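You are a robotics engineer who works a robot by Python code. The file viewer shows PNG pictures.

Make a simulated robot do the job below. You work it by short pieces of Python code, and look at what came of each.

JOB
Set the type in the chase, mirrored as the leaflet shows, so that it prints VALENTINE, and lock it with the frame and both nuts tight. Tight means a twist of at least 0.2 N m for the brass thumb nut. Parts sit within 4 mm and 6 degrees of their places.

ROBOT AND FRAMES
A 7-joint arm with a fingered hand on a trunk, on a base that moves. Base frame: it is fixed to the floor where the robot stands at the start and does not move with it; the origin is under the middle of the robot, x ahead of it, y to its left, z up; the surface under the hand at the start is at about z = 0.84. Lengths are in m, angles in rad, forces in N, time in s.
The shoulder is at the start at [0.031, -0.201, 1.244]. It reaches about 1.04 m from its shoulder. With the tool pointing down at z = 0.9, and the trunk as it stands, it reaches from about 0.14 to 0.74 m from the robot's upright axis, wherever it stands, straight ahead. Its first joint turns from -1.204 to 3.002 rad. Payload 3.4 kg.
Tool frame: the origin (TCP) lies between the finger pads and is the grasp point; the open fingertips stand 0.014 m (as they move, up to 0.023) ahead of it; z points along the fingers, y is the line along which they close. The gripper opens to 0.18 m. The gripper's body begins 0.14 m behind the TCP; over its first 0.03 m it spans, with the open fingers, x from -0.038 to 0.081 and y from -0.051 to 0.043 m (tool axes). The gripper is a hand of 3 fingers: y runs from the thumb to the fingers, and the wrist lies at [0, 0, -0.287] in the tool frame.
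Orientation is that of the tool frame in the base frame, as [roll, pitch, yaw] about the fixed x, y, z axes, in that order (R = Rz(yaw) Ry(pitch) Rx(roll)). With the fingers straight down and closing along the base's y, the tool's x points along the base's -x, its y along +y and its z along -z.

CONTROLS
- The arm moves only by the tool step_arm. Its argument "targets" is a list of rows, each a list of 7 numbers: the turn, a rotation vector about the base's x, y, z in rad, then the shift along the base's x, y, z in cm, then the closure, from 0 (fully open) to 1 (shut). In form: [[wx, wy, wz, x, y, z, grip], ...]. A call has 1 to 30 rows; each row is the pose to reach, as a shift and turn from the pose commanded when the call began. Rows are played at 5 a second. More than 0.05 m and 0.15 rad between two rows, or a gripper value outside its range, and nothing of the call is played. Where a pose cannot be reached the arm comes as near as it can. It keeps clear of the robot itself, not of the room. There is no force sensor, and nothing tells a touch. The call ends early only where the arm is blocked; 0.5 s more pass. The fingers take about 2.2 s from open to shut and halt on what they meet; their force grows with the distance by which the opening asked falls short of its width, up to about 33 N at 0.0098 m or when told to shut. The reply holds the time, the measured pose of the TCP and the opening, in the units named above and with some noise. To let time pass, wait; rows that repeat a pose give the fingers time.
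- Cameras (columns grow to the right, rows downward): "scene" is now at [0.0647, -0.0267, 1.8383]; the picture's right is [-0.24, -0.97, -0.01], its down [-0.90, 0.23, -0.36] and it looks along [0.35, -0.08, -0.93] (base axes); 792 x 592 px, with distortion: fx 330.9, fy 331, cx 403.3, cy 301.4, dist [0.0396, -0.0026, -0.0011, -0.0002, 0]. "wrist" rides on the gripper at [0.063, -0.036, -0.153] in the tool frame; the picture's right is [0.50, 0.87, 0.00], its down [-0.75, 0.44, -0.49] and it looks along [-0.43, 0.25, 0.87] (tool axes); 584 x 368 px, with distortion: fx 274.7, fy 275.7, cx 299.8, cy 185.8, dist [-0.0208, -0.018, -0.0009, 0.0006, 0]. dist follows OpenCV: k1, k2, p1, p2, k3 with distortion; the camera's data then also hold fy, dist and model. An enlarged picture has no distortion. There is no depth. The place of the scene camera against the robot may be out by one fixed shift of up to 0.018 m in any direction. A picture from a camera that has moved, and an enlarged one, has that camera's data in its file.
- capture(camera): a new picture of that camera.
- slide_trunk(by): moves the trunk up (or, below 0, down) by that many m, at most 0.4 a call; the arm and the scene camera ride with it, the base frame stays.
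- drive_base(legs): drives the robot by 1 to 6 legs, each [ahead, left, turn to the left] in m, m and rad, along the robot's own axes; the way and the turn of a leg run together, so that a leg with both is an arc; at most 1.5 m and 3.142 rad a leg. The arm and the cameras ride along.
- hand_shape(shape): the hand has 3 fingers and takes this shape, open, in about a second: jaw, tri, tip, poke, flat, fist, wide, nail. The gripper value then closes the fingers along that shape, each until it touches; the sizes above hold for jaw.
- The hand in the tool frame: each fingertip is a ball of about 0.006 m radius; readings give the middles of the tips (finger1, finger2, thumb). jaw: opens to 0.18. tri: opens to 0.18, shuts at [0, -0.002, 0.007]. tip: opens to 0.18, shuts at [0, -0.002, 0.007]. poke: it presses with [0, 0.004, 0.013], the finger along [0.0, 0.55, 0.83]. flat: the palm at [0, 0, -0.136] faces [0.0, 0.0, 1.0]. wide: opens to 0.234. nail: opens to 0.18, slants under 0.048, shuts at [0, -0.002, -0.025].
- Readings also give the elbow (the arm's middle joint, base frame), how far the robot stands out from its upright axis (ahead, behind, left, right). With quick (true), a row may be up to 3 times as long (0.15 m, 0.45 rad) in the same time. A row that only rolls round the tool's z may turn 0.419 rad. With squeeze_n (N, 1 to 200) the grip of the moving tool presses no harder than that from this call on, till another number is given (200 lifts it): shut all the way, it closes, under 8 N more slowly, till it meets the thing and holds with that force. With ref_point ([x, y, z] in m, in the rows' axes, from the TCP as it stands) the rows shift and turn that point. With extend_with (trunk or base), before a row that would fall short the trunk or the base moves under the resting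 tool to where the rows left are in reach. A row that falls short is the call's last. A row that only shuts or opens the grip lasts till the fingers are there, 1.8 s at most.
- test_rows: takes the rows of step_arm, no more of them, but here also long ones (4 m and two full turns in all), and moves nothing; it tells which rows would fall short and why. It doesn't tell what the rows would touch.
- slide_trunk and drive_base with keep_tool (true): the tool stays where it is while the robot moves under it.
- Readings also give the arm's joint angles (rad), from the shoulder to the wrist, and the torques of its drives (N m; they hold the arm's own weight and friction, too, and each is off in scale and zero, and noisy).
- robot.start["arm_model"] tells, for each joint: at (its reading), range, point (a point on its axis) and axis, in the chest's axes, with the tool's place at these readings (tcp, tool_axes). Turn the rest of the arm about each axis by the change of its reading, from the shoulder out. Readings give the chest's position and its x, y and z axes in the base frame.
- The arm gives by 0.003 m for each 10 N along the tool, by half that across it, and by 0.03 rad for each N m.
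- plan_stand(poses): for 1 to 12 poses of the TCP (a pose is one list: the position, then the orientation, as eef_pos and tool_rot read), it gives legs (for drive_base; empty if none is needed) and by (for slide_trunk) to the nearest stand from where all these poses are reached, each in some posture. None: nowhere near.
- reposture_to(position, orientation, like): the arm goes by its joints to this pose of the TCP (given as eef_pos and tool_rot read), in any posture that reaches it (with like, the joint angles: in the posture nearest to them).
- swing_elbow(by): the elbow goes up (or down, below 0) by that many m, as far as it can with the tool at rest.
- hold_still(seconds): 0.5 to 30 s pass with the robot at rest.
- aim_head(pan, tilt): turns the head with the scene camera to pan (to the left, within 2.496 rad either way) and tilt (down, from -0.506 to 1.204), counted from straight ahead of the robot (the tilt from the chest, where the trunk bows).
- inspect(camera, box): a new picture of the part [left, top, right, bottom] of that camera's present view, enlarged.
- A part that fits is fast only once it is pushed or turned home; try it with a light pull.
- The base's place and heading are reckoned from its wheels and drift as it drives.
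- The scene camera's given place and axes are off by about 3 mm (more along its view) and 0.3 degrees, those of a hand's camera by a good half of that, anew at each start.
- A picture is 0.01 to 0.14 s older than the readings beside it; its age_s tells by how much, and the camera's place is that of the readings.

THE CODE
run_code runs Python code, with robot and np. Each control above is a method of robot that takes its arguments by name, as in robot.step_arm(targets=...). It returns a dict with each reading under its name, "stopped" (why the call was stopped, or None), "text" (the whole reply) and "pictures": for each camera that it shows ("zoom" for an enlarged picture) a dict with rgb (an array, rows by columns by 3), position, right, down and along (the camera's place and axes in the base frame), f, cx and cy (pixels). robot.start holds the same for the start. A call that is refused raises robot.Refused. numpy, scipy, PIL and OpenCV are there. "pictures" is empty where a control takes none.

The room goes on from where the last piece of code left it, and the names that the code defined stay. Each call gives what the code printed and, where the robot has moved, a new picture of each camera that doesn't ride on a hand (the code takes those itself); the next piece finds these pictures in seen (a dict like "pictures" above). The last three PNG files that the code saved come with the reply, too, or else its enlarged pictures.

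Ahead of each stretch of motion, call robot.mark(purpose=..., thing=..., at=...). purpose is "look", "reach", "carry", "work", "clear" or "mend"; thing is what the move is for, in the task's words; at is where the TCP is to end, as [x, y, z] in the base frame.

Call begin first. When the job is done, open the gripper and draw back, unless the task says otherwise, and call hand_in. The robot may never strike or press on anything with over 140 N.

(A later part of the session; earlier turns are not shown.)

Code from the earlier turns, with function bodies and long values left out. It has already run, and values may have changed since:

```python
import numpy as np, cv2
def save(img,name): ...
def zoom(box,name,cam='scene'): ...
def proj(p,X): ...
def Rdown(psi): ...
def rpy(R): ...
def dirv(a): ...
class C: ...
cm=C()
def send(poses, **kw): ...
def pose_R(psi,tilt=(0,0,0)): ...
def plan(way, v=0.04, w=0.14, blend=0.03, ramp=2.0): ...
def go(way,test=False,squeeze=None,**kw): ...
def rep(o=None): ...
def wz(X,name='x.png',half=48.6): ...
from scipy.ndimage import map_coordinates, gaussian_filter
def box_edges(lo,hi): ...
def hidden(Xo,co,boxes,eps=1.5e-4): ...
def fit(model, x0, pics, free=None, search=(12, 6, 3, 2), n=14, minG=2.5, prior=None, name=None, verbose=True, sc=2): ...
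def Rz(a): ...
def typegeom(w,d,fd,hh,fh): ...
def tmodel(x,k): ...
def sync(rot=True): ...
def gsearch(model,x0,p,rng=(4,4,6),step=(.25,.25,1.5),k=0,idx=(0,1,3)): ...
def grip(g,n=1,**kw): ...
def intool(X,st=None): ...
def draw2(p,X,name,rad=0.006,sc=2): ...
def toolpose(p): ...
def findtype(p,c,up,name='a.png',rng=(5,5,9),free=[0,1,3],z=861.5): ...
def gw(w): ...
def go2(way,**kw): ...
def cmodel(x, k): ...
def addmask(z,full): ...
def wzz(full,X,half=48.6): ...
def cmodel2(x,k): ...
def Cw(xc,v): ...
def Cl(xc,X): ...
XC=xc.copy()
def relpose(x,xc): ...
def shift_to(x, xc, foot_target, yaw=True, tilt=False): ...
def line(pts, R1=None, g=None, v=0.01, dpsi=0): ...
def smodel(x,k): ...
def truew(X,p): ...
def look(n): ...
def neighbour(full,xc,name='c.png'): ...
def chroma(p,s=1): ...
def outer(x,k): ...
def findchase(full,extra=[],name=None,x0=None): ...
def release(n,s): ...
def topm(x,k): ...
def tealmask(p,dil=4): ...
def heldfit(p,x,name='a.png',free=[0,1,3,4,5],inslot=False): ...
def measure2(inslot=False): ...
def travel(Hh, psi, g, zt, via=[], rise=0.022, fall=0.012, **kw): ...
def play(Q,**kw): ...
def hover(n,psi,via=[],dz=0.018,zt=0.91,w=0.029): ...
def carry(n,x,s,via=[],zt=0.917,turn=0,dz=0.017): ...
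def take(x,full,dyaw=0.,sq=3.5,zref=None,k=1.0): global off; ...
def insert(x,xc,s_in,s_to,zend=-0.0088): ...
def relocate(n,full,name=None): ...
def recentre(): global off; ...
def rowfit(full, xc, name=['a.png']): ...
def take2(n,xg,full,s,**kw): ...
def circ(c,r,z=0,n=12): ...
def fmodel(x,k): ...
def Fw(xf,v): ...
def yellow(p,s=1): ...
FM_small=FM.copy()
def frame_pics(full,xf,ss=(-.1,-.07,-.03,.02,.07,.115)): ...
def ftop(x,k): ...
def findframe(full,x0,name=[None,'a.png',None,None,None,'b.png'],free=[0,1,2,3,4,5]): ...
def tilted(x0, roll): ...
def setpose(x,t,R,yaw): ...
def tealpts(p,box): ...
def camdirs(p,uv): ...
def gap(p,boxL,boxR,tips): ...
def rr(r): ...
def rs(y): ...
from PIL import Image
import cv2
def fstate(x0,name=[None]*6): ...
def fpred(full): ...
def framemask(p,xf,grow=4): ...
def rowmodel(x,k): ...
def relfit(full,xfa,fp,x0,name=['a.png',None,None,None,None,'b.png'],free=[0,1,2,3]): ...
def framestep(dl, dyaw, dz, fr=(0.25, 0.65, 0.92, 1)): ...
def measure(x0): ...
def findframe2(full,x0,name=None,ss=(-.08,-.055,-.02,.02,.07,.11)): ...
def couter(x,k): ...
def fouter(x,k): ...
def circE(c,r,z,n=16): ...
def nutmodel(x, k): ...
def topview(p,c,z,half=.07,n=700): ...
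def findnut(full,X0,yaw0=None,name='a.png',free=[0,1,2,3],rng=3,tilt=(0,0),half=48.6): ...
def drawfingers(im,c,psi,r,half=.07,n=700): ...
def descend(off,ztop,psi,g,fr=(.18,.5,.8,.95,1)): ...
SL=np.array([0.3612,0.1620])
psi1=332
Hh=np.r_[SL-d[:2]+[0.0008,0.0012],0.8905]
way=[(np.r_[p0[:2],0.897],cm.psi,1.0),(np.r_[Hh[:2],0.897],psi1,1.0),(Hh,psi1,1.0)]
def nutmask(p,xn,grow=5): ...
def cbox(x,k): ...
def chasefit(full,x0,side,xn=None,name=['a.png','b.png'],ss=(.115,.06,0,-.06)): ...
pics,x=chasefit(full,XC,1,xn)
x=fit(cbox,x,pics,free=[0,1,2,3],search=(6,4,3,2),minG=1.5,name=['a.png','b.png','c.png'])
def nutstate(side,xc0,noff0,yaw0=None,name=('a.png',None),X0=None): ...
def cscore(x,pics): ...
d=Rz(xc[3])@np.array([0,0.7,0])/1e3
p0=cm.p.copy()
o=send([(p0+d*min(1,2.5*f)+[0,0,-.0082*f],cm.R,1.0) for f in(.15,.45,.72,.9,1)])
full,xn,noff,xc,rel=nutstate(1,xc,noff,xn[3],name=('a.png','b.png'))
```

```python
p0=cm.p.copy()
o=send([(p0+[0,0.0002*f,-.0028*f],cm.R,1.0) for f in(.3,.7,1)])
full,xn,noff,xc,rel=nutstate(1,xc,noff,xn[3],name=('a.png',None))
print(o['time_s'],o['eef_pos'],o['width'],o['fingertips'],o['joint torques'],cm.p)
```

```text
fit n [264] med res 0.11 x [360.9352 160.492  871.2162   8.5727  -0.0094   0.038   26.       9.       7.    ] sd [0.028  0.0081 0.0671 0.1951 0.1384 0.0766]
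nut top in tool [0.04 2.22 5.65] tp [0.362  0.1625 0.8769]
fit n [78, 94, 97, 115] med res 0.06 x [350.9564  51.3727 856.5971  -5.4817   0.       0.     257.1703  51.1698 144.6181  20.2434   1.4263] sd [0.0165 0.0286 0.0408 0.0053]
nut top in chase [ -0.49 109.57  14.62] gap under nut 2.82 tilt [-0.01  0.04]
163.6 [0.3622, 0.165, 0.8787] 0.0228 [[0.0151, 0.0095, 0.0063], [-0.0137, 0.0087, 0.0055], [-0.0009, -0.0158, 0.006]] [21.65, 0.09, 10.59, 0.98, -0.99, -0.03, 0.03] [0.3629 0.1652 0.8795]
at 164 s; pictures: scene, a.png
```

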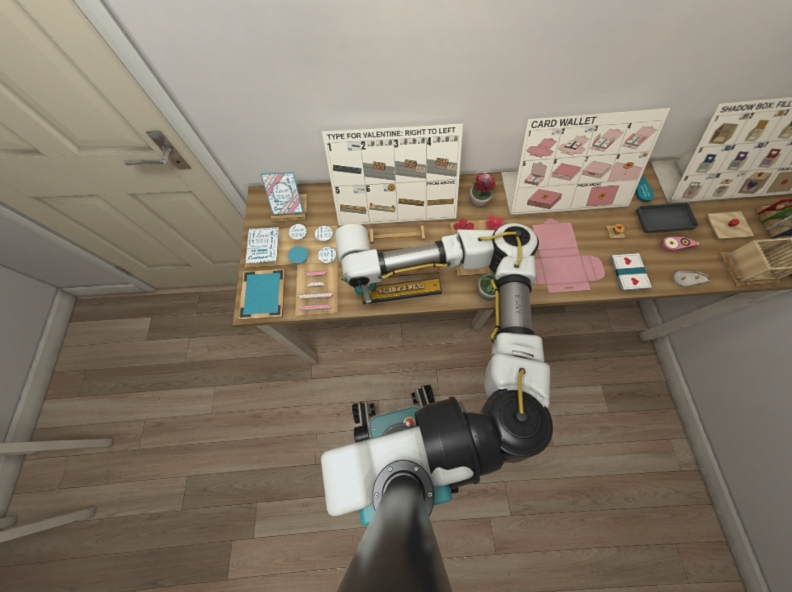

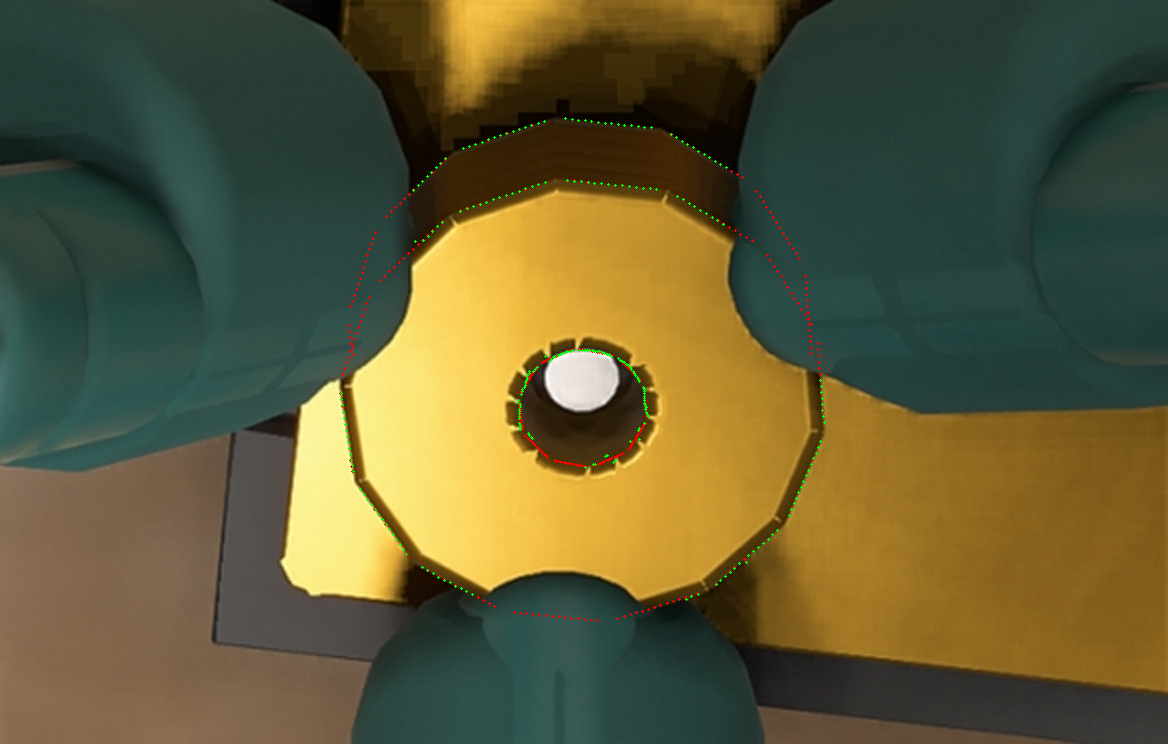

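```python
def turnrows(psi2,dz,off=(0,0),w=0.36,ramp=1.5):
    p0,ps=cm.p.copy(),cm.psi;o3=np.array([off[0],off[1],0])/1e3
    L=np.radians(abs(psi2-ps))/w;ramp=min(ramp,max(L,1));N=int(np.ceil(max(L,ramp)+ramp));vv=1/(N-ramp)
    s=lambda t: vv*t*t/(2*ramp) if t<ramp else (1-vv*(N-t)**2/(2*ramp) if t>N-ramp else vv*(t-ramp/2))
    Q=[]
    for t in range(1,N+1):
        f=s(t);a=ps+(psi2-ps)*f
        Q.append(np.r_[p0+(Rdown(ps)-Rdown(a))@o3+[0,0,dz*f/1e3],a,cm.g])
    return np.array(Q)
robot.mark(purpose='work',thing='thumb nut',at=[float(cm.p[0]),float(cm.p[1]),0.8765])
Q=turnrows(170,-0.6,(0.1,1.7))
try:
    o=play(Q)
except robot.Refused as e:
    print('refused',e);o=None
if o:
    full,xn,noff,xc,rel=nutstate(1,xc,noff,None,name=('a.png','b.png'))
    print(o['time_s'],o['eef_pos'],o['width'],o['fingertips'],o['joint torques'],cm.p,o['joint angles'])
```

```text
fit n [283] med res 0.14 x [362.5815 164.3005 870.5018   8.0316   0.0436   0.202   26.       9.       7.    ] sd [0.0262 0.013  0.0653 0.2014 0.1308 0.0938]
nut top in tool [-1.74  2.02  5.77] tp [0.3605 0.1626 0.8763]
fit n [38, 44, 60, 68] med res 0.08 x [351.527   54.6053 856.3912  -5.4037   0.       0.     257.1703  51.1698 144.6181  20.2434   1.4263] sd [0.0212 0.0359 0.0528 0.0079]
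nut top in chase [  0.68 110.25  14.11] gap under nut 2.31 tilt [0.04 0.2 ]
166.1 [0.3614, 0.1623, 0.8783] 0.0222 [[0.0137, 0.008, 0.0064], [-0.0148, 0.0097, 0.0067], [0.0, -0.0161, 0.0069]] [20.43, 1.31, 10.0, 2.15, -0.8, -0.22, 0.02] [0.362  0.1619 0.8789] [1.267, 0.482, -1.412, 2.026, 1.295, -1.696, 0.105]
at 166 s; pictures: scene, a.png, b.png
```

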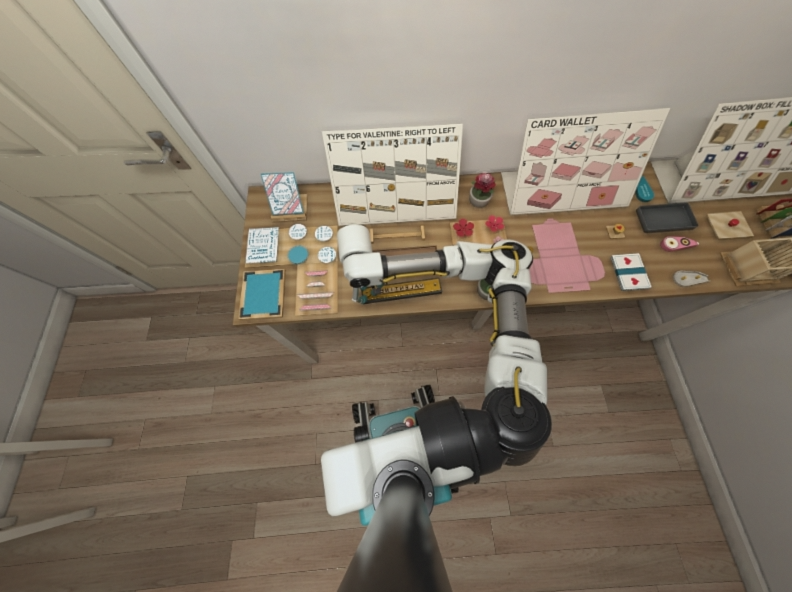

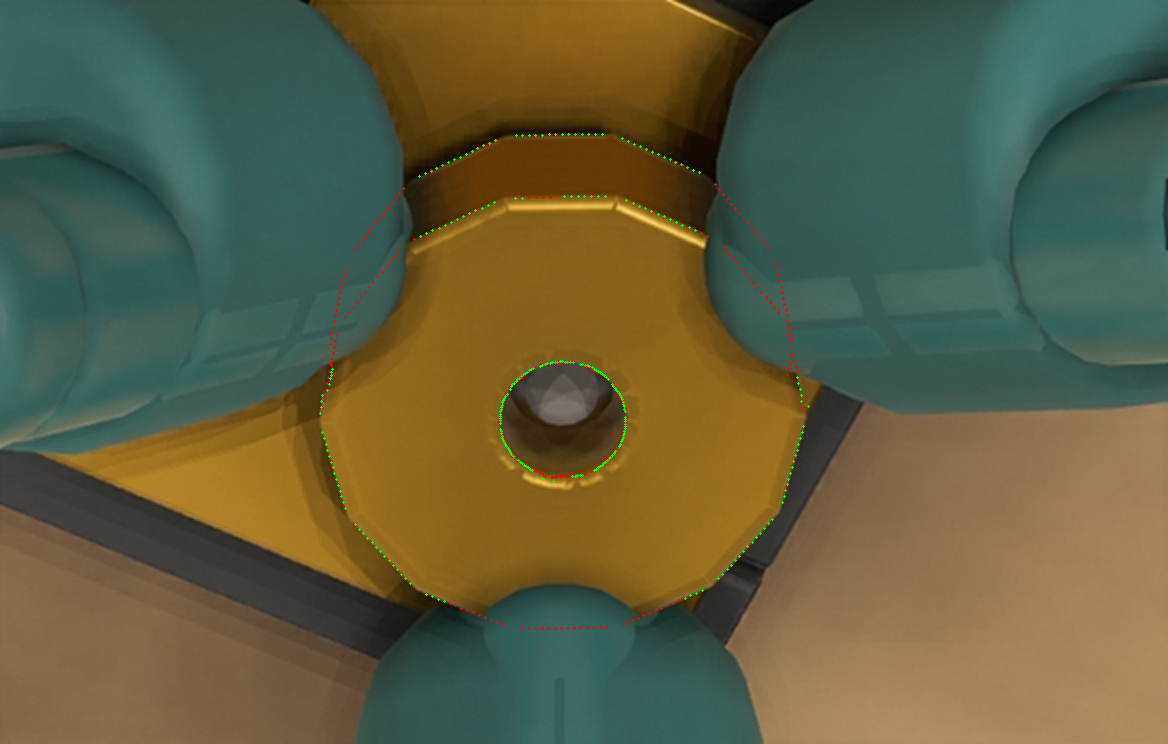

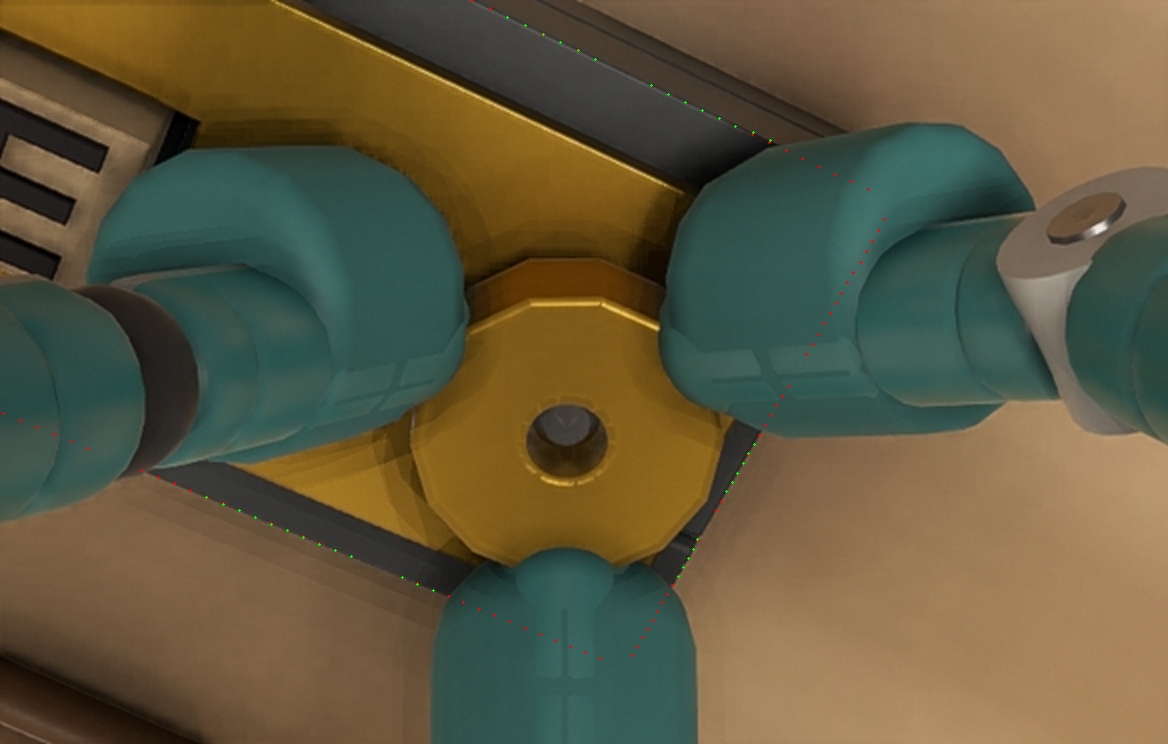

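```python
def studdepth(p,xn,h0=2.5,name='c.png'):
    # stud tip (flat, about 4 mm across) seen in the nut's hole
    R,t,_,_=nutmodel(xn,0);im=gaussian_filter(p['rgb'].astype(float).sum(2),.7);th=np.linspace(0,2*np.pi,60,endpoint=False);best=(-1,)
    for h in np.arange(-1,4.5,.05):
        for r in(1.9,2.0,2.1):
            def ring(rr): return t+np.c_[rr*np.cos(th),rr*np.sin(th),np.full(60,-h)]/1e3
            X=ring(r);c=p['position'];k=(t[2]-X[:,2])/(c[2]-X[:,2]);vis=np.linalg.norm((X+(c-X)*k[:,None]-t)[:,:2],axis=1)<.0032
            a,b=proj(p,ring(r-.15)),proj(p,ring(r+.15))
            g=map_coordinates(im,[a[:,1],a[:,0]],order=1)-map_coordinates(im,[b[:,1],b[:,0]],order=1)
            s=np.sqrt(np.maximum(g[vis],0)).sum()
            if s>best[0]: best=(s,h,r)
    return round(best[1],2),best[2]
def nutstate2(side,xc0,noff0,name=('a.png',None)):
    full,xn,noff,xc,rel=nutstate(side,xc0,noff0,None,name=name)
    print('stud tip below nut top',studdepth(wzz(full,xn[:3]/1e3),xn),'nut yaw',round(xn[3]%(360/14),1),'chase yaw',round(xc[3],2))
    return full,xn,noff,xc,rel
print(studdepth(wzz(full,xn[:3]/1e3),xn))
AX=np.array([0.3630,0.1632]);ECC=np.array([0.7,1.0,0])/1e3
def axrows(psi2,dz,g=None,arc=0,w=0.40,ramp=1.5):
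    p0,ps=cm.p.copy(),cm.psi;e0=p0[:2]-(AX-(Rdown(ps)@ECC)[:2])
    L=np.radians(abs(psi2-ps))/w;ramp=min(ramp,max(L,1));N=int(np.ceil(max(L,ramp)+ramp));vv=1/(N-ramp)
    s=lambda t: vv*t*t/(2*ramp) if t<ramp else (1-vv*(N-t)**2/(2*ramp) if t>N-ramp else vv*(t-ramp/2))
    Q=[]
    for t in range(1,N+1):
        f=s(t);a=ps+(psi2-ps)*f;lift=arc*min(1,t/2,(N-t)/2)
        Q.append(np.r_[AX-(Rdown(a)@ECC)[:2]+e0*max(0,1-t/3),p0[2]+(dz*f+lift)/1e3,a,cm.g if g is None else g])
    return np.array(Q)
o=play(axrows(4,-0.55))
full,xn,noff,xc,rel=nutstate2(1,xc,noff)
print(o['time_s'],o['eef_pos'],o['width'],o['fingertips'],o['joint torques'],cm.p,o['joint angles'])
```

```text
(np.float64(3.35), 1.9)
fit n [234] med res 0.15 x [362.2651 159.6767 870.3569  -3.9706  -0.1134  -0.1457  26.       9.       7.    ] sd [0.0253 0.02   0.0733 0.2112 0.1728 0.1143]
nut top in tool [-1.51  1.7   5.78] tp [0.3637 0.1615 0.8761]
fit n [40, 48, 71, 53] med res 0.06 x [352.7287  50.7101 857.7717  -5.4924   0.       0.     257.1703  51.1698 144.6181  20.2434   1.4263] sd [0.0239 0.0344 0.0577 0.0076]
nut top in chase [ -0.94 109.38  12.59] gap under nut 0.79 tilt [-0.11 -0.15]
stud tip below nut top (np.float64(2.9), 1.9) nut yaw 21.7 chase yaw -5.49
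168.4 [0.3634, 0.1619, 0.8783] 0.0225 [[0.0137, 0.008, 0.0064], [-0.0139, 0.0096, 0.0073], [0.0001, -0.0148, 0.0068]] [19.24, 0.73, 8.91, 2.88, -0.11, -0.77, 0.01] [0.3622 0.1641 0.8783] [1.148, 0.443, -1.279, 2.012, 1.225, -1.815, 2.974]
at 168 s; pictures: scene, a.png
```

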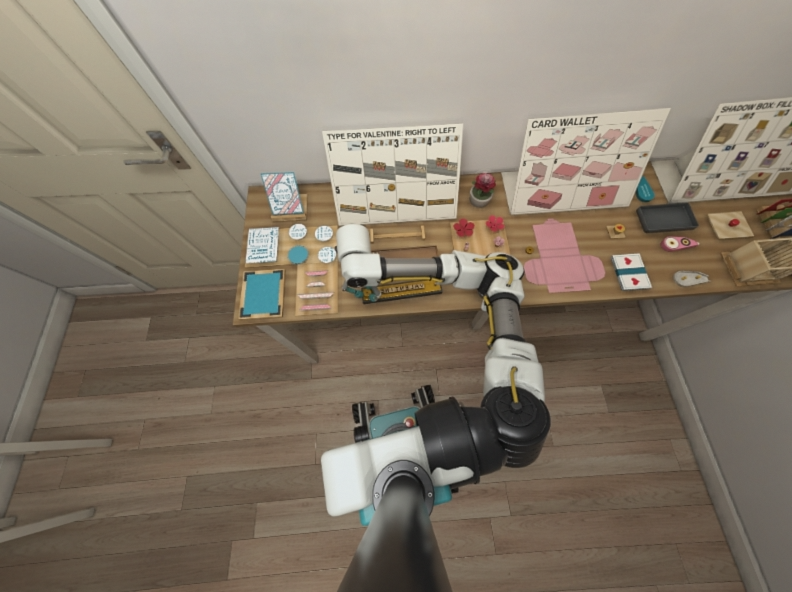

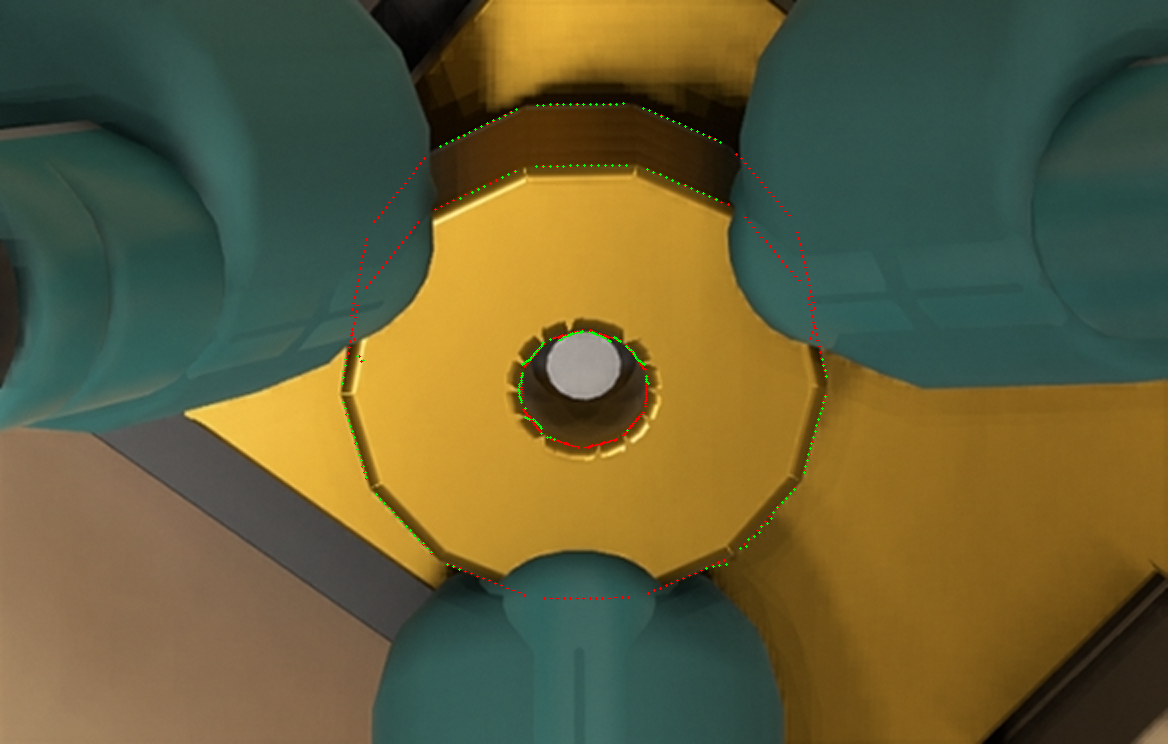

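```python
def rewind(psi2,dz=0,w=0.033):
    Q=axrows(psi2,dz,g=gw(w),arc=5)
    return play(np.r_[[np.r_[cm.p,cm.psi,gw(w)]],Q])
o=rewind(334,-0.4)
full,xn,noff,xc,rel=nutstate2(1,xc,[-0.3,1.5,5.5])
print(o['time_s'],o['eef_pos'],o['width'],o['fingertips'],o['joint torques'],cm.p,o['joint angles'])
```

```text
Traceback (most recent call last):
  File "code118", line 4, in <module>
    o=rewind(334,-0.4)
  File "code118", line 3, in rewind
    return play(np.r_[[np.r_[cm.p,cm.psi,gw(w)]],Q])
  File "code49", line 16, in play
    o=send([(q[:3],pose_R(q[3]),q[4]) for q in Q],**kw);cm.psi=Q[-1,3];return o
  File "code17", line 16, in send
    out=robot.step_arm(targets=rows,**kw)
Refused: row 3 steps farther than a row can; nothing moved
at 168 s; pictures: scene
```

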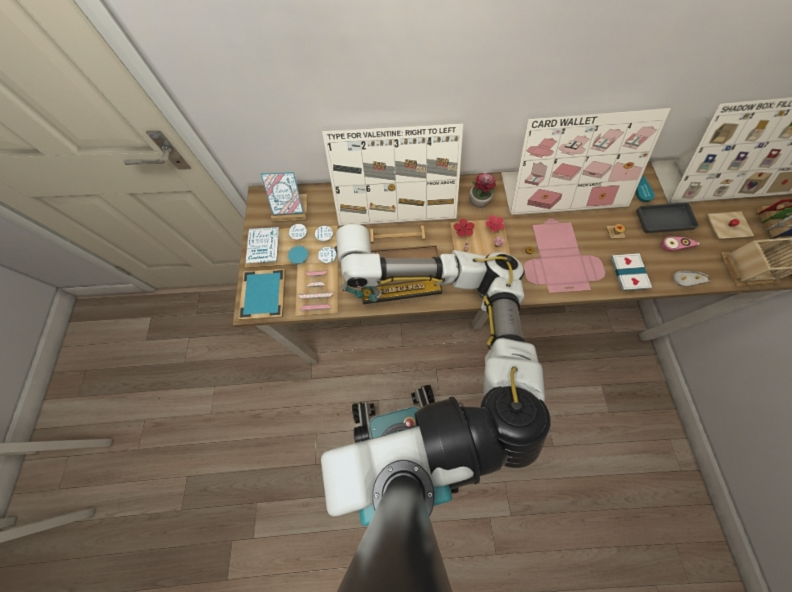

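```python
def axrows(psi2,dz,g=None,arc=0,w=0.40,ramp=1.5):
    p0,ps=cm.p.copy(),cm.psi;e0=p0[:2]-(AX-(Rdown(ps)@ECC)[:2])
    L=np.radians(abs(psi2-ps))/w;ramp=min(ramp,max(L,1));N=int(np.ceil(max(L,ramp)+ramp));vv=1/(N-ramp)
    s=lambda t: vv*t*t/(2*ramp) if t<ramp else (1-vv*(N-t)**2/(2*ramp) if t>N-ramp else vv*(t-ramp/2))
    Q=[]
    for t in range(1,N+1):
        f=s(t);a=ps+(psi2-ps)*f;lift=arc*(t<N)
        Q.append(np.r_[AX-(Rdown(a)@ECC)[:2]+(0 if arc else e0*max(0,1-t/3)),p0[2]+(dz*f+lift)/1e3,a,cm.g if g is None else g])
    return np.array(Q)
o=rewind(334,-0.4)
full,xn,noff,xc,rel=nutstate2(1,xc,[-0.3,1.5,5.5])
print(o['time_s'],o['eef_pos'],o['width'],o['fingertips'],o['joint torques'],cm.p,o['joint angles'])
```

```text
fit n [367] med res 0.15 x [360.2881 160.9444 869.3079  -3.8134  -0.1814   0.1657  26.       9.       7.    ] sd [0.0229 0.0077 0.0539 0.1585 0.0854 0.0685]
nut top in tool [0.11 2.21 5.01] tp [0.3612 0.163  0.8743]
fit n [83, 80, 93, 113] med res 0.06 x [350.007   47.8309 855.6521  -5.4527   0.       0.     257.1703  51.1698 144.6181  20.2434   1.4263] sd [0.0171 0.0174 0.0415 0.0055]
nut top in chase [ -0.51 113.58  13.66] gap under nut 1.86 tilt [-0.18  0.17]
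stud tip below nut top (np.float64(2.85), 1.9) nut yaw 21.9 chase yaw -5.45
173.1 [0.3611, 0.1651, 0.8767] 0.0347 [[0.0201, 0.011, 0.0074], [-0.019, 0.0111, 0.0068], [-0.0001, -0.0225, 0.0067]] [20.71, 0.15, 10.08, 1.52, -0.73, 0.11, -0.09] [0.3628 0.1644 0.8779] [1.475, 0.482, -1.642, 2.012, 1.412, -1.51, -2.714]
at 173 s; pictures: scene, a.png
```

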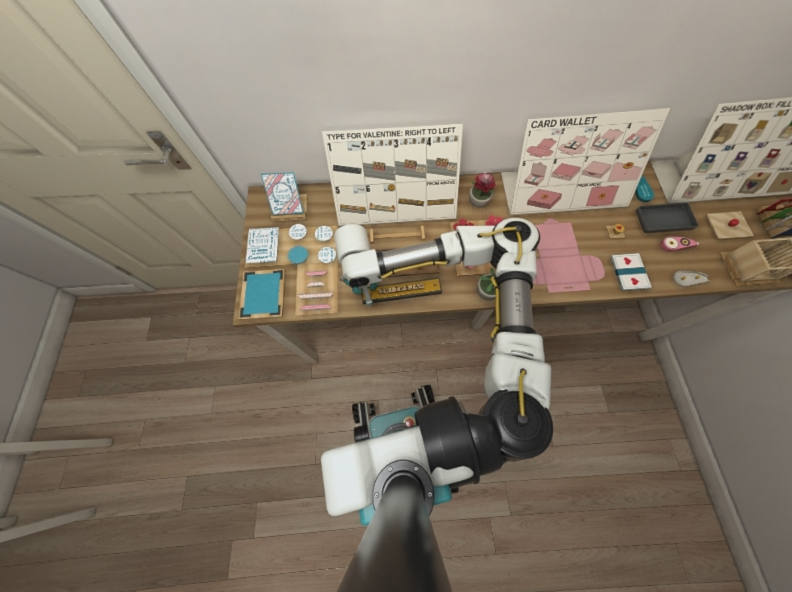

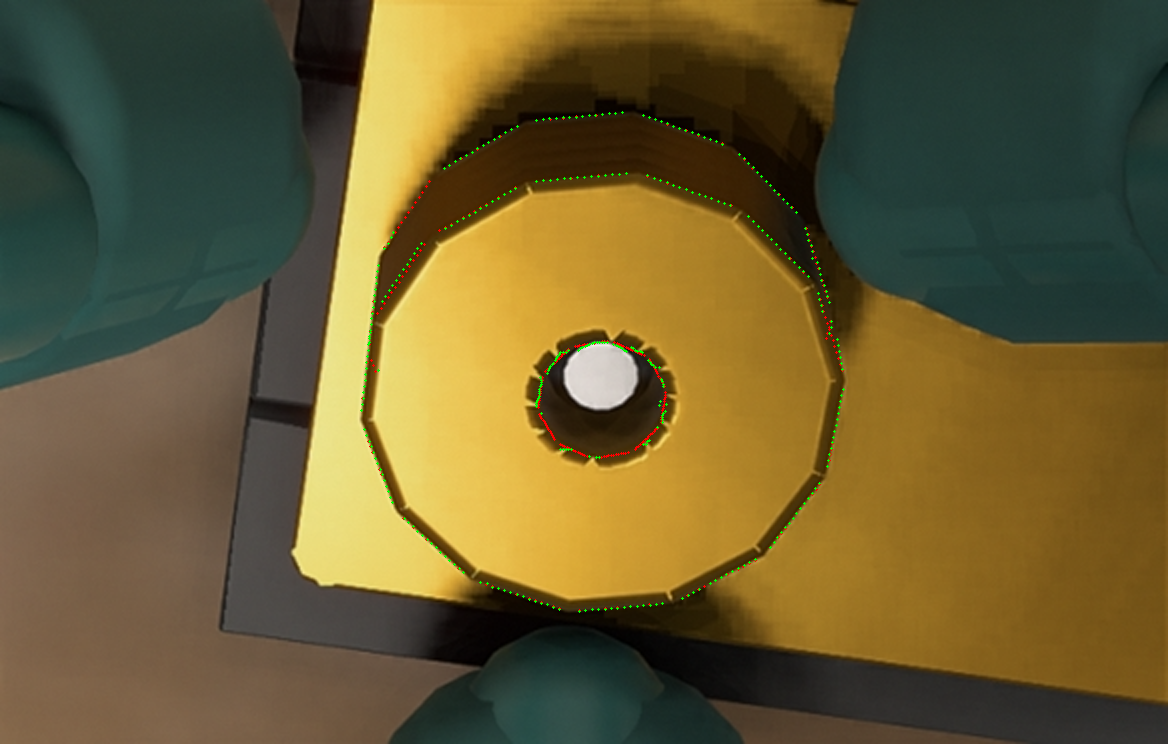

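```python
def stroke(psi2,dz,sq=10,**kw):
    cm_g=cm.g;cm.g=1.0;Q=axrows(psi2,dz,**kw);cm.g=cm_g
    return play(np.r_[[np.r_[cm.p,cm.psi,1.0]],Q],squeeze_n=sq)
ECC=np.array([1.0,1.2,0])/1e3
o=stroke(4,-0.92)
full,xn,noff,xc,rel=nutstate2(1,xc,[-1,1.7,5.3])
print(o['time_s'],o['eef_pos'],o['width'],o['fingertips'],o['joint torques'],cm.p,o['joint angles'])
o=rewind(334,0.3)
full,xn,noff,xc,rel=nutstate2(1,xc,[0,2,5.3])
print(o['time_s'],o['eef_pos'],o['width'],o['fingertips'],o['joint torques'],cm.p,o['joint angles'])
```

```text
fit n [244] med res 0.10 x [361.6876 161.142  868.9258   2.9947   0.1253   0.2242  26.       9.       7.    ] sd [0.023  0.0172 0.0658 0.2032 0.1375 0.1113]
nut top in tool [0.   1.86 5.1 ] tp [0.3616 0.163  0.874 ]
fit n [33, 46, 61, 52] med res 0.06 x [351.5565  47.977  857.3432  -5.5603   0.       0.     257.1703  51.1698 144.6181  20.2434   1.4263] sd [0.0256 0.0294 0.0625 0.0084]
nut top in chase [ -0.88 113.61  11.58] gap under nut -0.22 tilt [0.13 0.22]
stud tip below nut top (np.float64(2.1), 2.0) nut yaw 3.0 chase yaw -5.56
177.9 [0.3609, 0.1633, 0.8769] 0.0228 [[0.0153, 0.0088, 0.0073], [-0.0135, 0.0075, 0.0071], [0.001, -0.0148, 0.0062]] [20.82, -0.29, 10.36, 2.18, -0.95, 0.12, -0.02] [0.3619 0.1643 0.877 ] [1.192, 0.456, -1.332, 2.016, 1.25, -1.772, 2.991]
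fit n [390] med res 0.11 x [360.6362 160.6682 869.4852   3.1933  -0.0819   0.0714  26.       9.       7.    ] sd [0.0222 0.0075 0.0521 0.1559 0.0927 0.0656]
nut top in tool [-0.12  2.11  6.59] tp [0.3617 0.1625 0.8761]
fit n [85, 79, 92, 111] med res 0.06 x [350.4983  47.6018 856.7994  -5.398    0.       0.     257.1703  51.1698 144.6181  20.2434   1.4263] sd [0.017  0.0175 0.0418 0.0055]
nut top in chase [ -0.54 113.52  12.69] gap under nut 0.89 tilt [-0.08  0.07]
stud tip below nut top (np.float64(2.2), 2.0) nut yaw 3.2 chase yaw -5.4
182.7 [0.3634, 0.1633, 0.8793] 0.0336 [[0.0197, 0.0099, 0.0075], [-0.0199, 0.0112, 0.0059], [0.0006, -0.0228, 0.0073]] [20.76, -0.28, 9.92, 0.8, -0.75, 0.11, -0.07] [0.3626 0.1647 0.8773] [1.513, 0.483, -1.674, 2.018, 1.435, -1.48, -2.707]
at 183 s; pictures: scene, a.png
```

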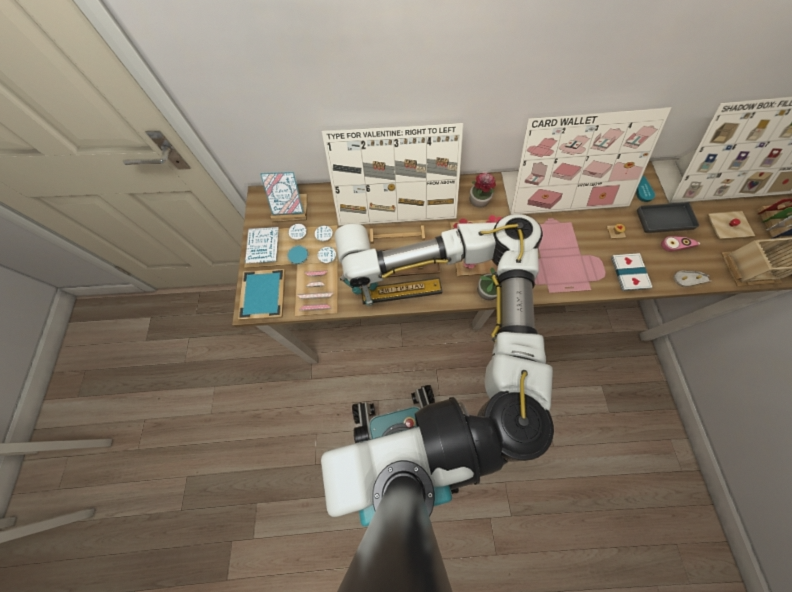

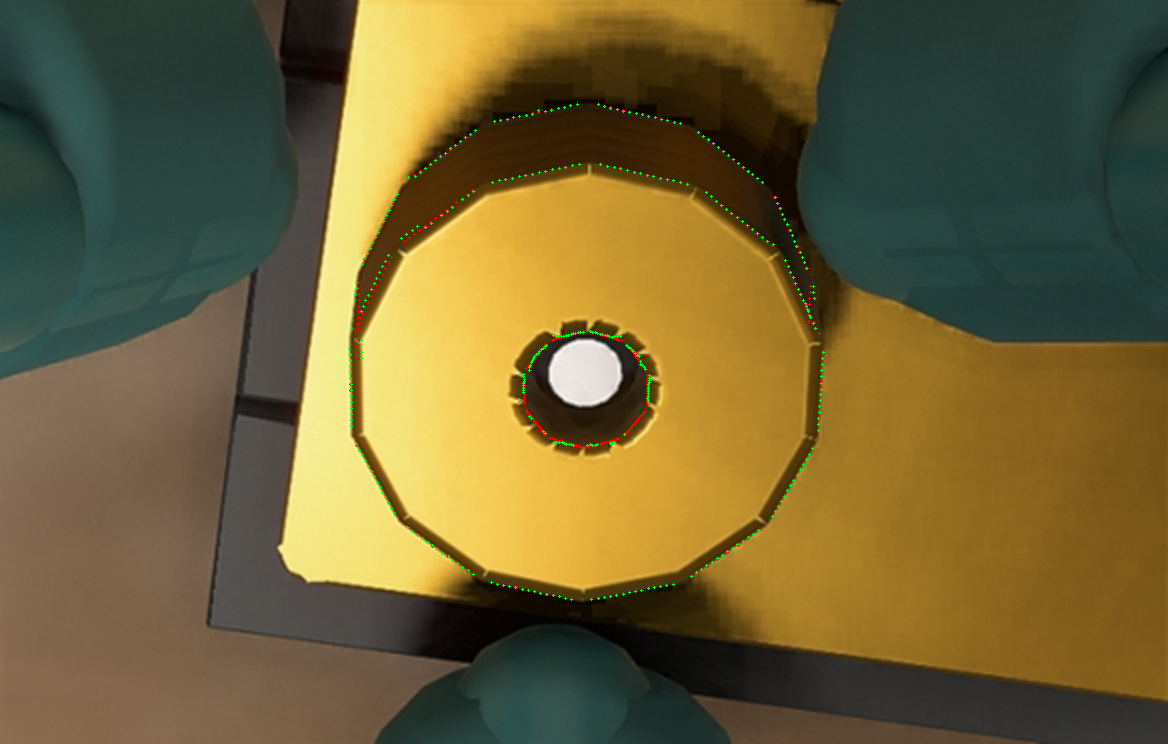

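```python
xc=XC.copy();xc[:4]=[351.3,52.0,856.6,-5.42]
def tq(o): return 'psi %.0f t7 %.2f w %.1f tips %s'%(cm.psi,o['joint torques'][6],o['width']*1e3,(np.array(o['fingertips'])*1e3).round(1).tolist())
def nutq(noff0,name='a.png'):
    full=robot.capture(camera='wrist')['pictures']['wrist'];tp,tR=toolpose(full)
    xn,noff,pz=findnut(full,tp+tR@np.array(noff0)/1e3,None,free=[0,1,2,3,4,5],name=name)
    print('stud depth',studdepth(pz,xn)[0],'nut yaw %.1f'%(xn[3]%(360/14)),'in hand %.1f'%((xn[3]-cm.psi)%(360/14)))
    return full,xn,noff
send([(cm.p+[0,0,-.0011],cm.R,cm.g)])
o=stroke(130,-0.3)
print(tq(o));full,xn,noff=nutq([-.5,2,5.5])
if o['joint torques'][6]<0.13:
    o=play(axrows(4,-0.1))
    print(tq(o));full,xn,noff=nutq(noff,'b.png')
```

```text
psi 130 t7 0.03 w 22.3 tips [[15.0, 8.7, 7.0], [-15.0, 7.1, 7.3], [0.6, -14.0, 5.2]]
fit n [269] med res 0.19 x [363.9865 163.1504 868.1336   9.8615  -0.1057  -0.066   26.       9.       7.    ] sd [0.0348 0.0123 0.0796 0.2323 0.1586 0.1361]
nut top in tool [0.03 2.3  4.66] tp [0.3622 0.1616 0.8728]
stud depth 1.65 nut yaw 9.9 in hand 8.4
psi 4 t7 -0.01 w 20.2 tips [[12.5, 7.4, 7.3], [-19.1, 1.7, 5.7], [0.4, -10.5, 5.2]]
fit n [140] med res 0.48 x [361.2641 158.6524 867.5341  -0.0457  -2.2094  -1.6478  26.       9.       7.    ] sd [0.0821 0.0672 0.198  0.6166 0.3535 0.5181]
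nut top in tool [-2.05  5.71  5.55] tp [0.363  0.1645 0.8731]
stud depth -1.0 nut yaw 25.7 in hand 21.7
at 189 s; pictures: scene, a.png, b.png
```

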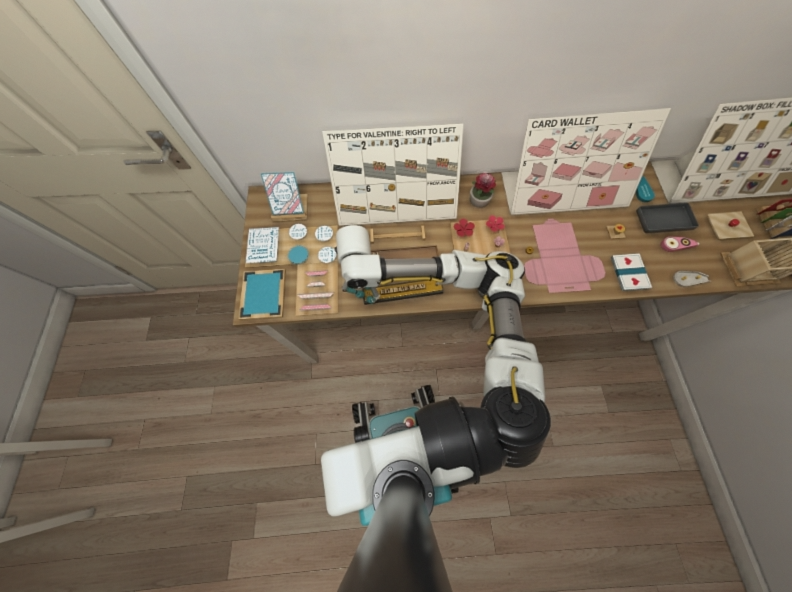

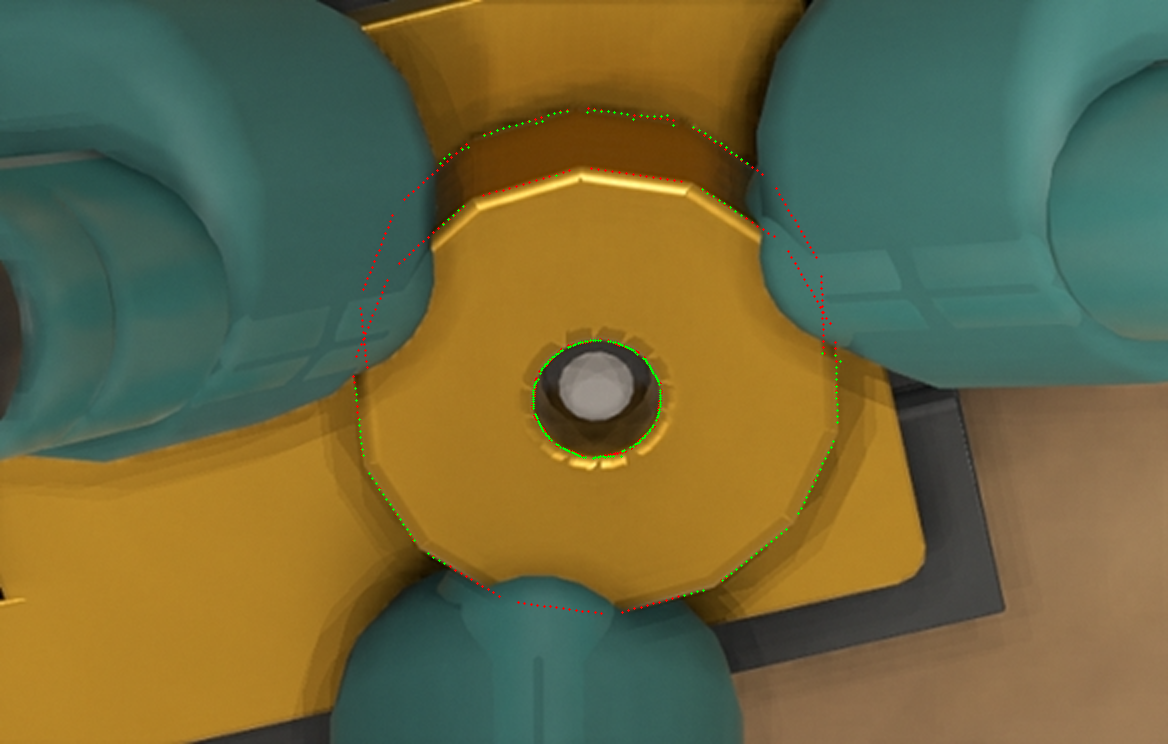

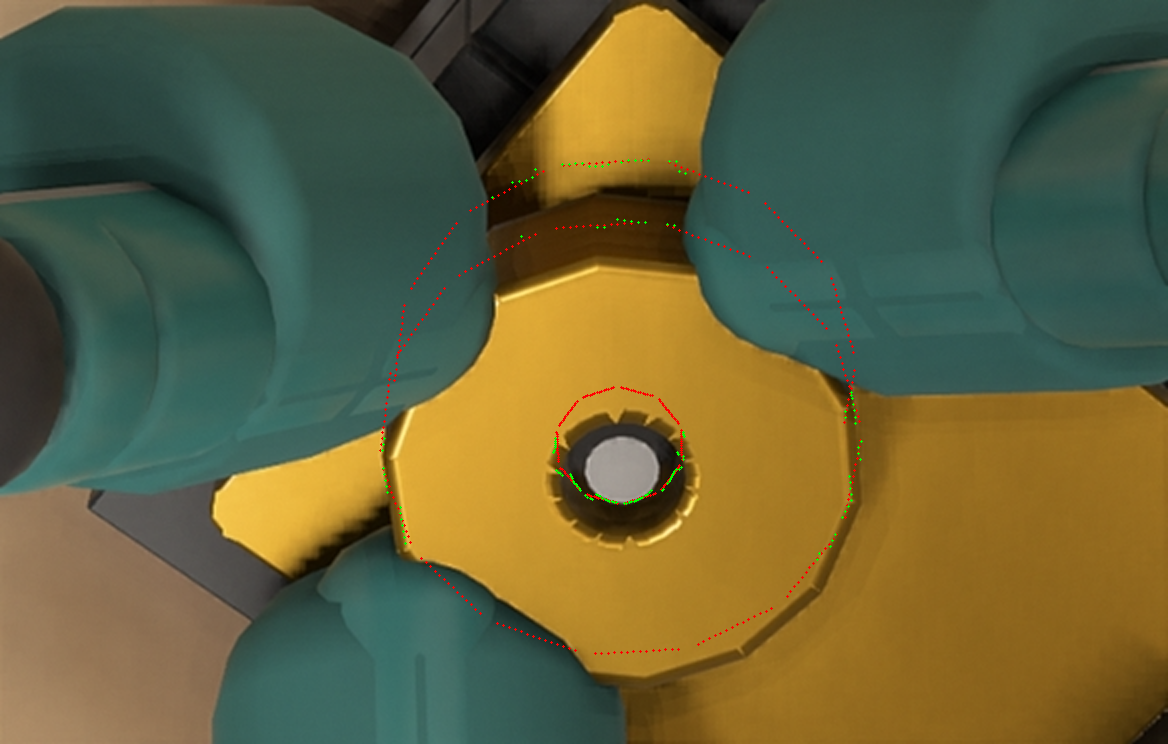

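```python
save(np.array(Image.fromarray(full['rgb']).resize((1168,736),Image.LANCZOS)),'w.png')
print(o['text'])
tp,tR=toolpose(full)
xn,noff,pz=findnut(full,tp+tR@np.array([-3,6.5,5.5])/1e3,None,free=[0,1,2,3,4,5])
print(studdepth(pz,xn))
z=zoom([335,255,450,325],'c.png')
```

```text
time_s: 189.0
eef_pos: [0.3629, 0.1657, 0.8763]
tool_rot: [-3.141, 0.0, 0.061]
width: 0.0202
shape: jaw
fingertips: [[0.0125, 0.0074, 0.0073], [-0.0191, 0.0017, 0.0057], [0.0004, -0.0105, 0.0052]]
joint angles: [1.159, 0.447, -1.299, 2.014, 1.227, -1.794, 2.983]
joint torques: [19.72, 1.39, 9.15, 2.7, -0.33, -1.12, -0.01]
elbow: [0.2311, -0.172, 1.0955]
joints allow a turn about the tool's z of: [0.0, -5.934]
trunk travel left (down, up): [-0.351, 0.192]
robot x, y, heading: [-0.1297, 0.1682, 0.0]
stands out: [0.578, 0.288, 0.262, 0.413]
chest position: [-0.1157, 0.1672, 1.2429]
chest axes: [[0.9992, 0.0011, -0.0395], [-0.0011, 1.0, 0.0017], [0.0395, -0.0016, 0.9992]]
head pan, tilt: [-0.246, 1.201]
fit n [256] med res 0.21 x [359.9394 157.5158 868.1012 -11.5202   0.3601   0.3954  26.       9.       7.    ] sd [0.0343 0.0268 0.0932 0.2441 0.1574 0.1541]
nut top in tool [-3.44  6.77  4.98] tp [0.363  0.1645 0.8731]
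(np.float64(1.2), 2.0)
at 189 s; pictures: w.png, a.png, c.png
```

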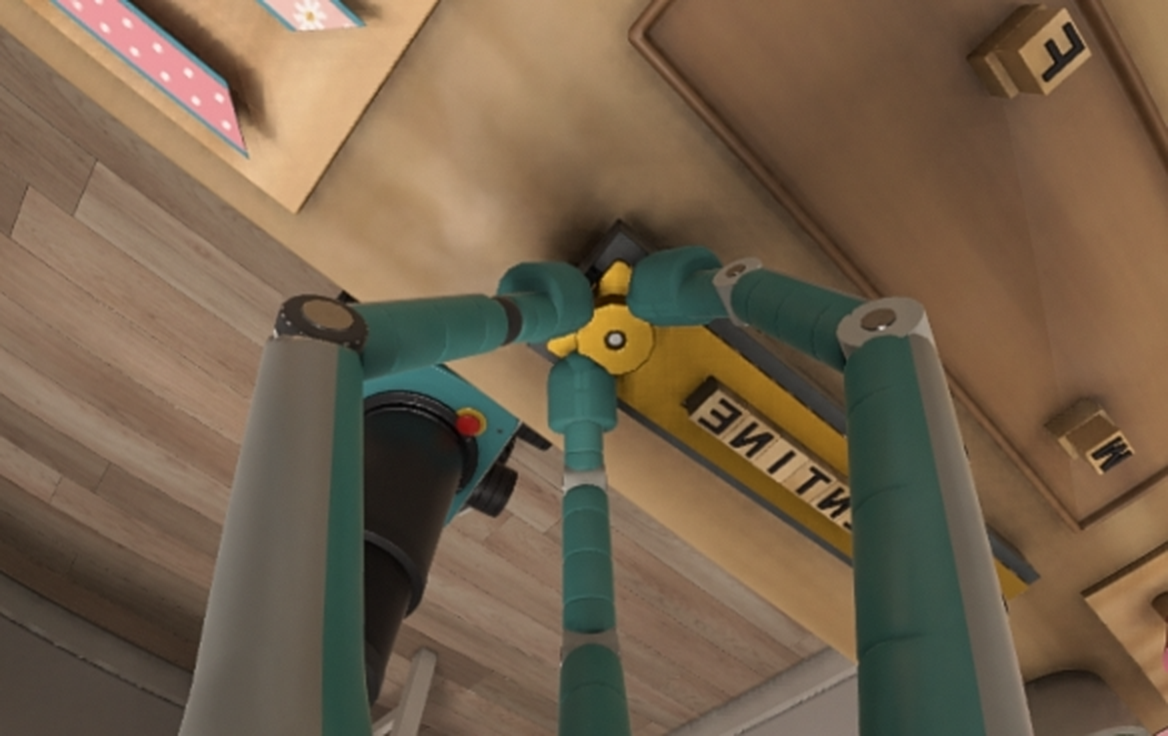

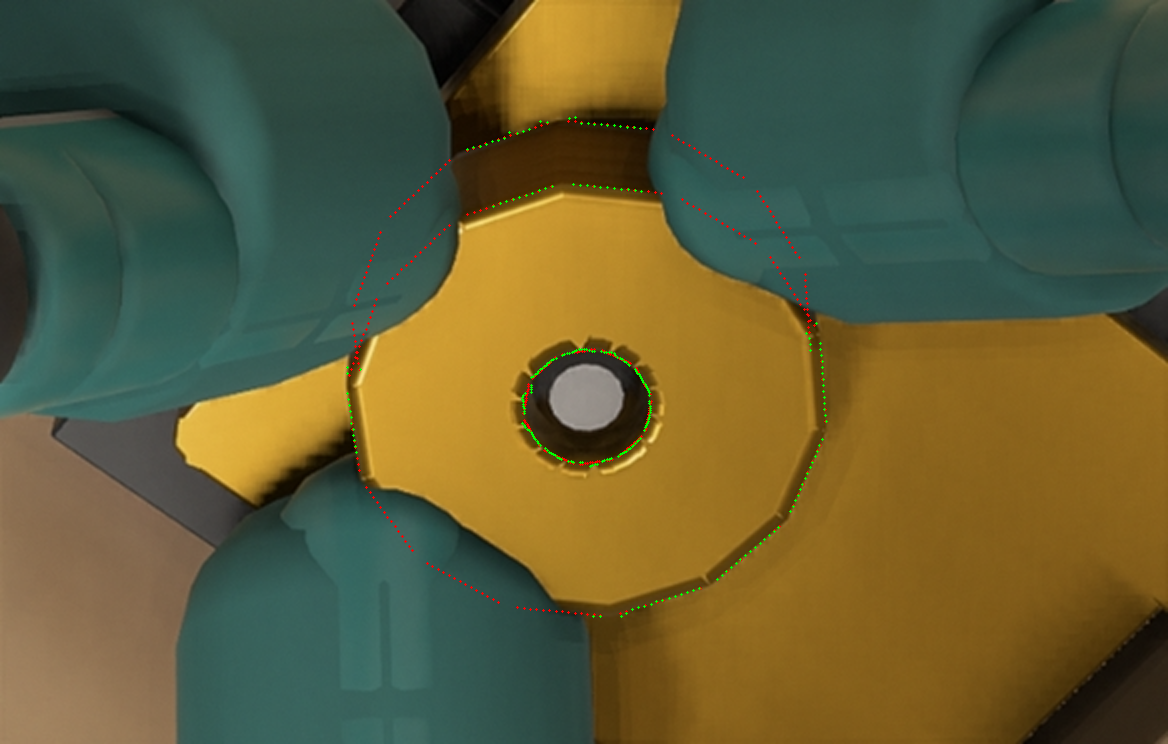

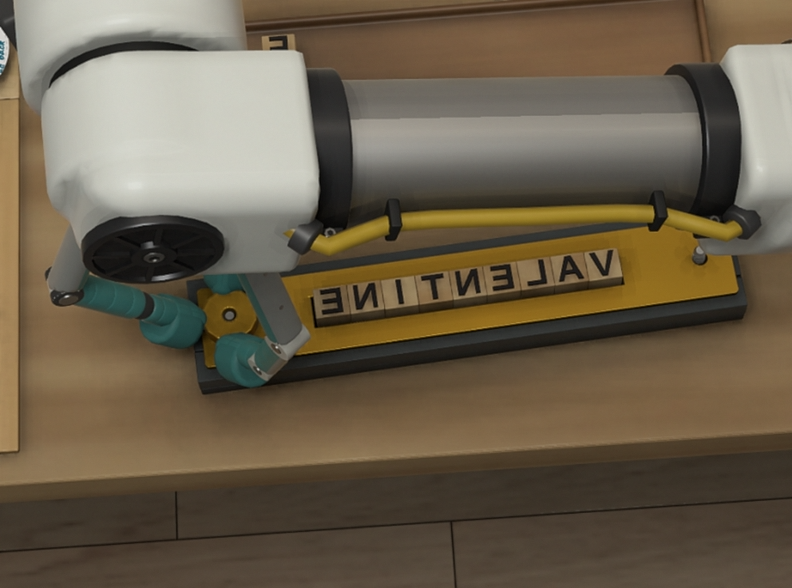

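```python
robot.mark(purpose='work',thing='thumb nut',at=[0.360,0.159,0.877])
d=cm.R@np.array([noff[0]-0,noff[1]-1.5,0])/1e3;print(d)
AX=AX+d[:2];ECC=np.array([1.0,0.8,0])/1e3
o=send([(cm.p+d*.5,cm.R,gw(0.036)),(cm.p+d*.9+[0,0,.002],cm.R,gw(0.036))])
cm.p[2]-=0
Q=axrows(214,-1.0,g=gw(0.036),arc=3)
o=play(Q)
full,xn,noff=nutq([0,1.5,6.5])
print(tq(o),cm.p,o['joint torques'])
save(np.array(Image.fromarray(full['rgb']).resize((1168,736),Image.LANCZOS)),'w.png')
```

```text
[-0.0031 -0.0055  0.    ]
fit n [364] med res 0.20 x [359.9914 160.7038 867.537   -9.9634   0.1183   0.0145  26.       9.       7.    ] sd [0.0144 0.0256 0.0623 0.1864 0.0952 0.1113]
nut top in tool [-2.36  3.    6.17] tp [0.3597 0.1568 0.8737]
stud depth 1.2 nut yaw 15.8 in hand 7.5
psi 214 t7 -0.08 w 36.1 tips [[22.3, 13.0, 7.9], [-21.7, 11.3, 7.0], [-0.3, -24.0, 7.2]] [0.3612 0.1576 0.8768] [21.14, -0.3, 9.73, 1.58, -0.74, 0.04, -0.08]
at 193 s; pictures: scene, a.png, w.png
```

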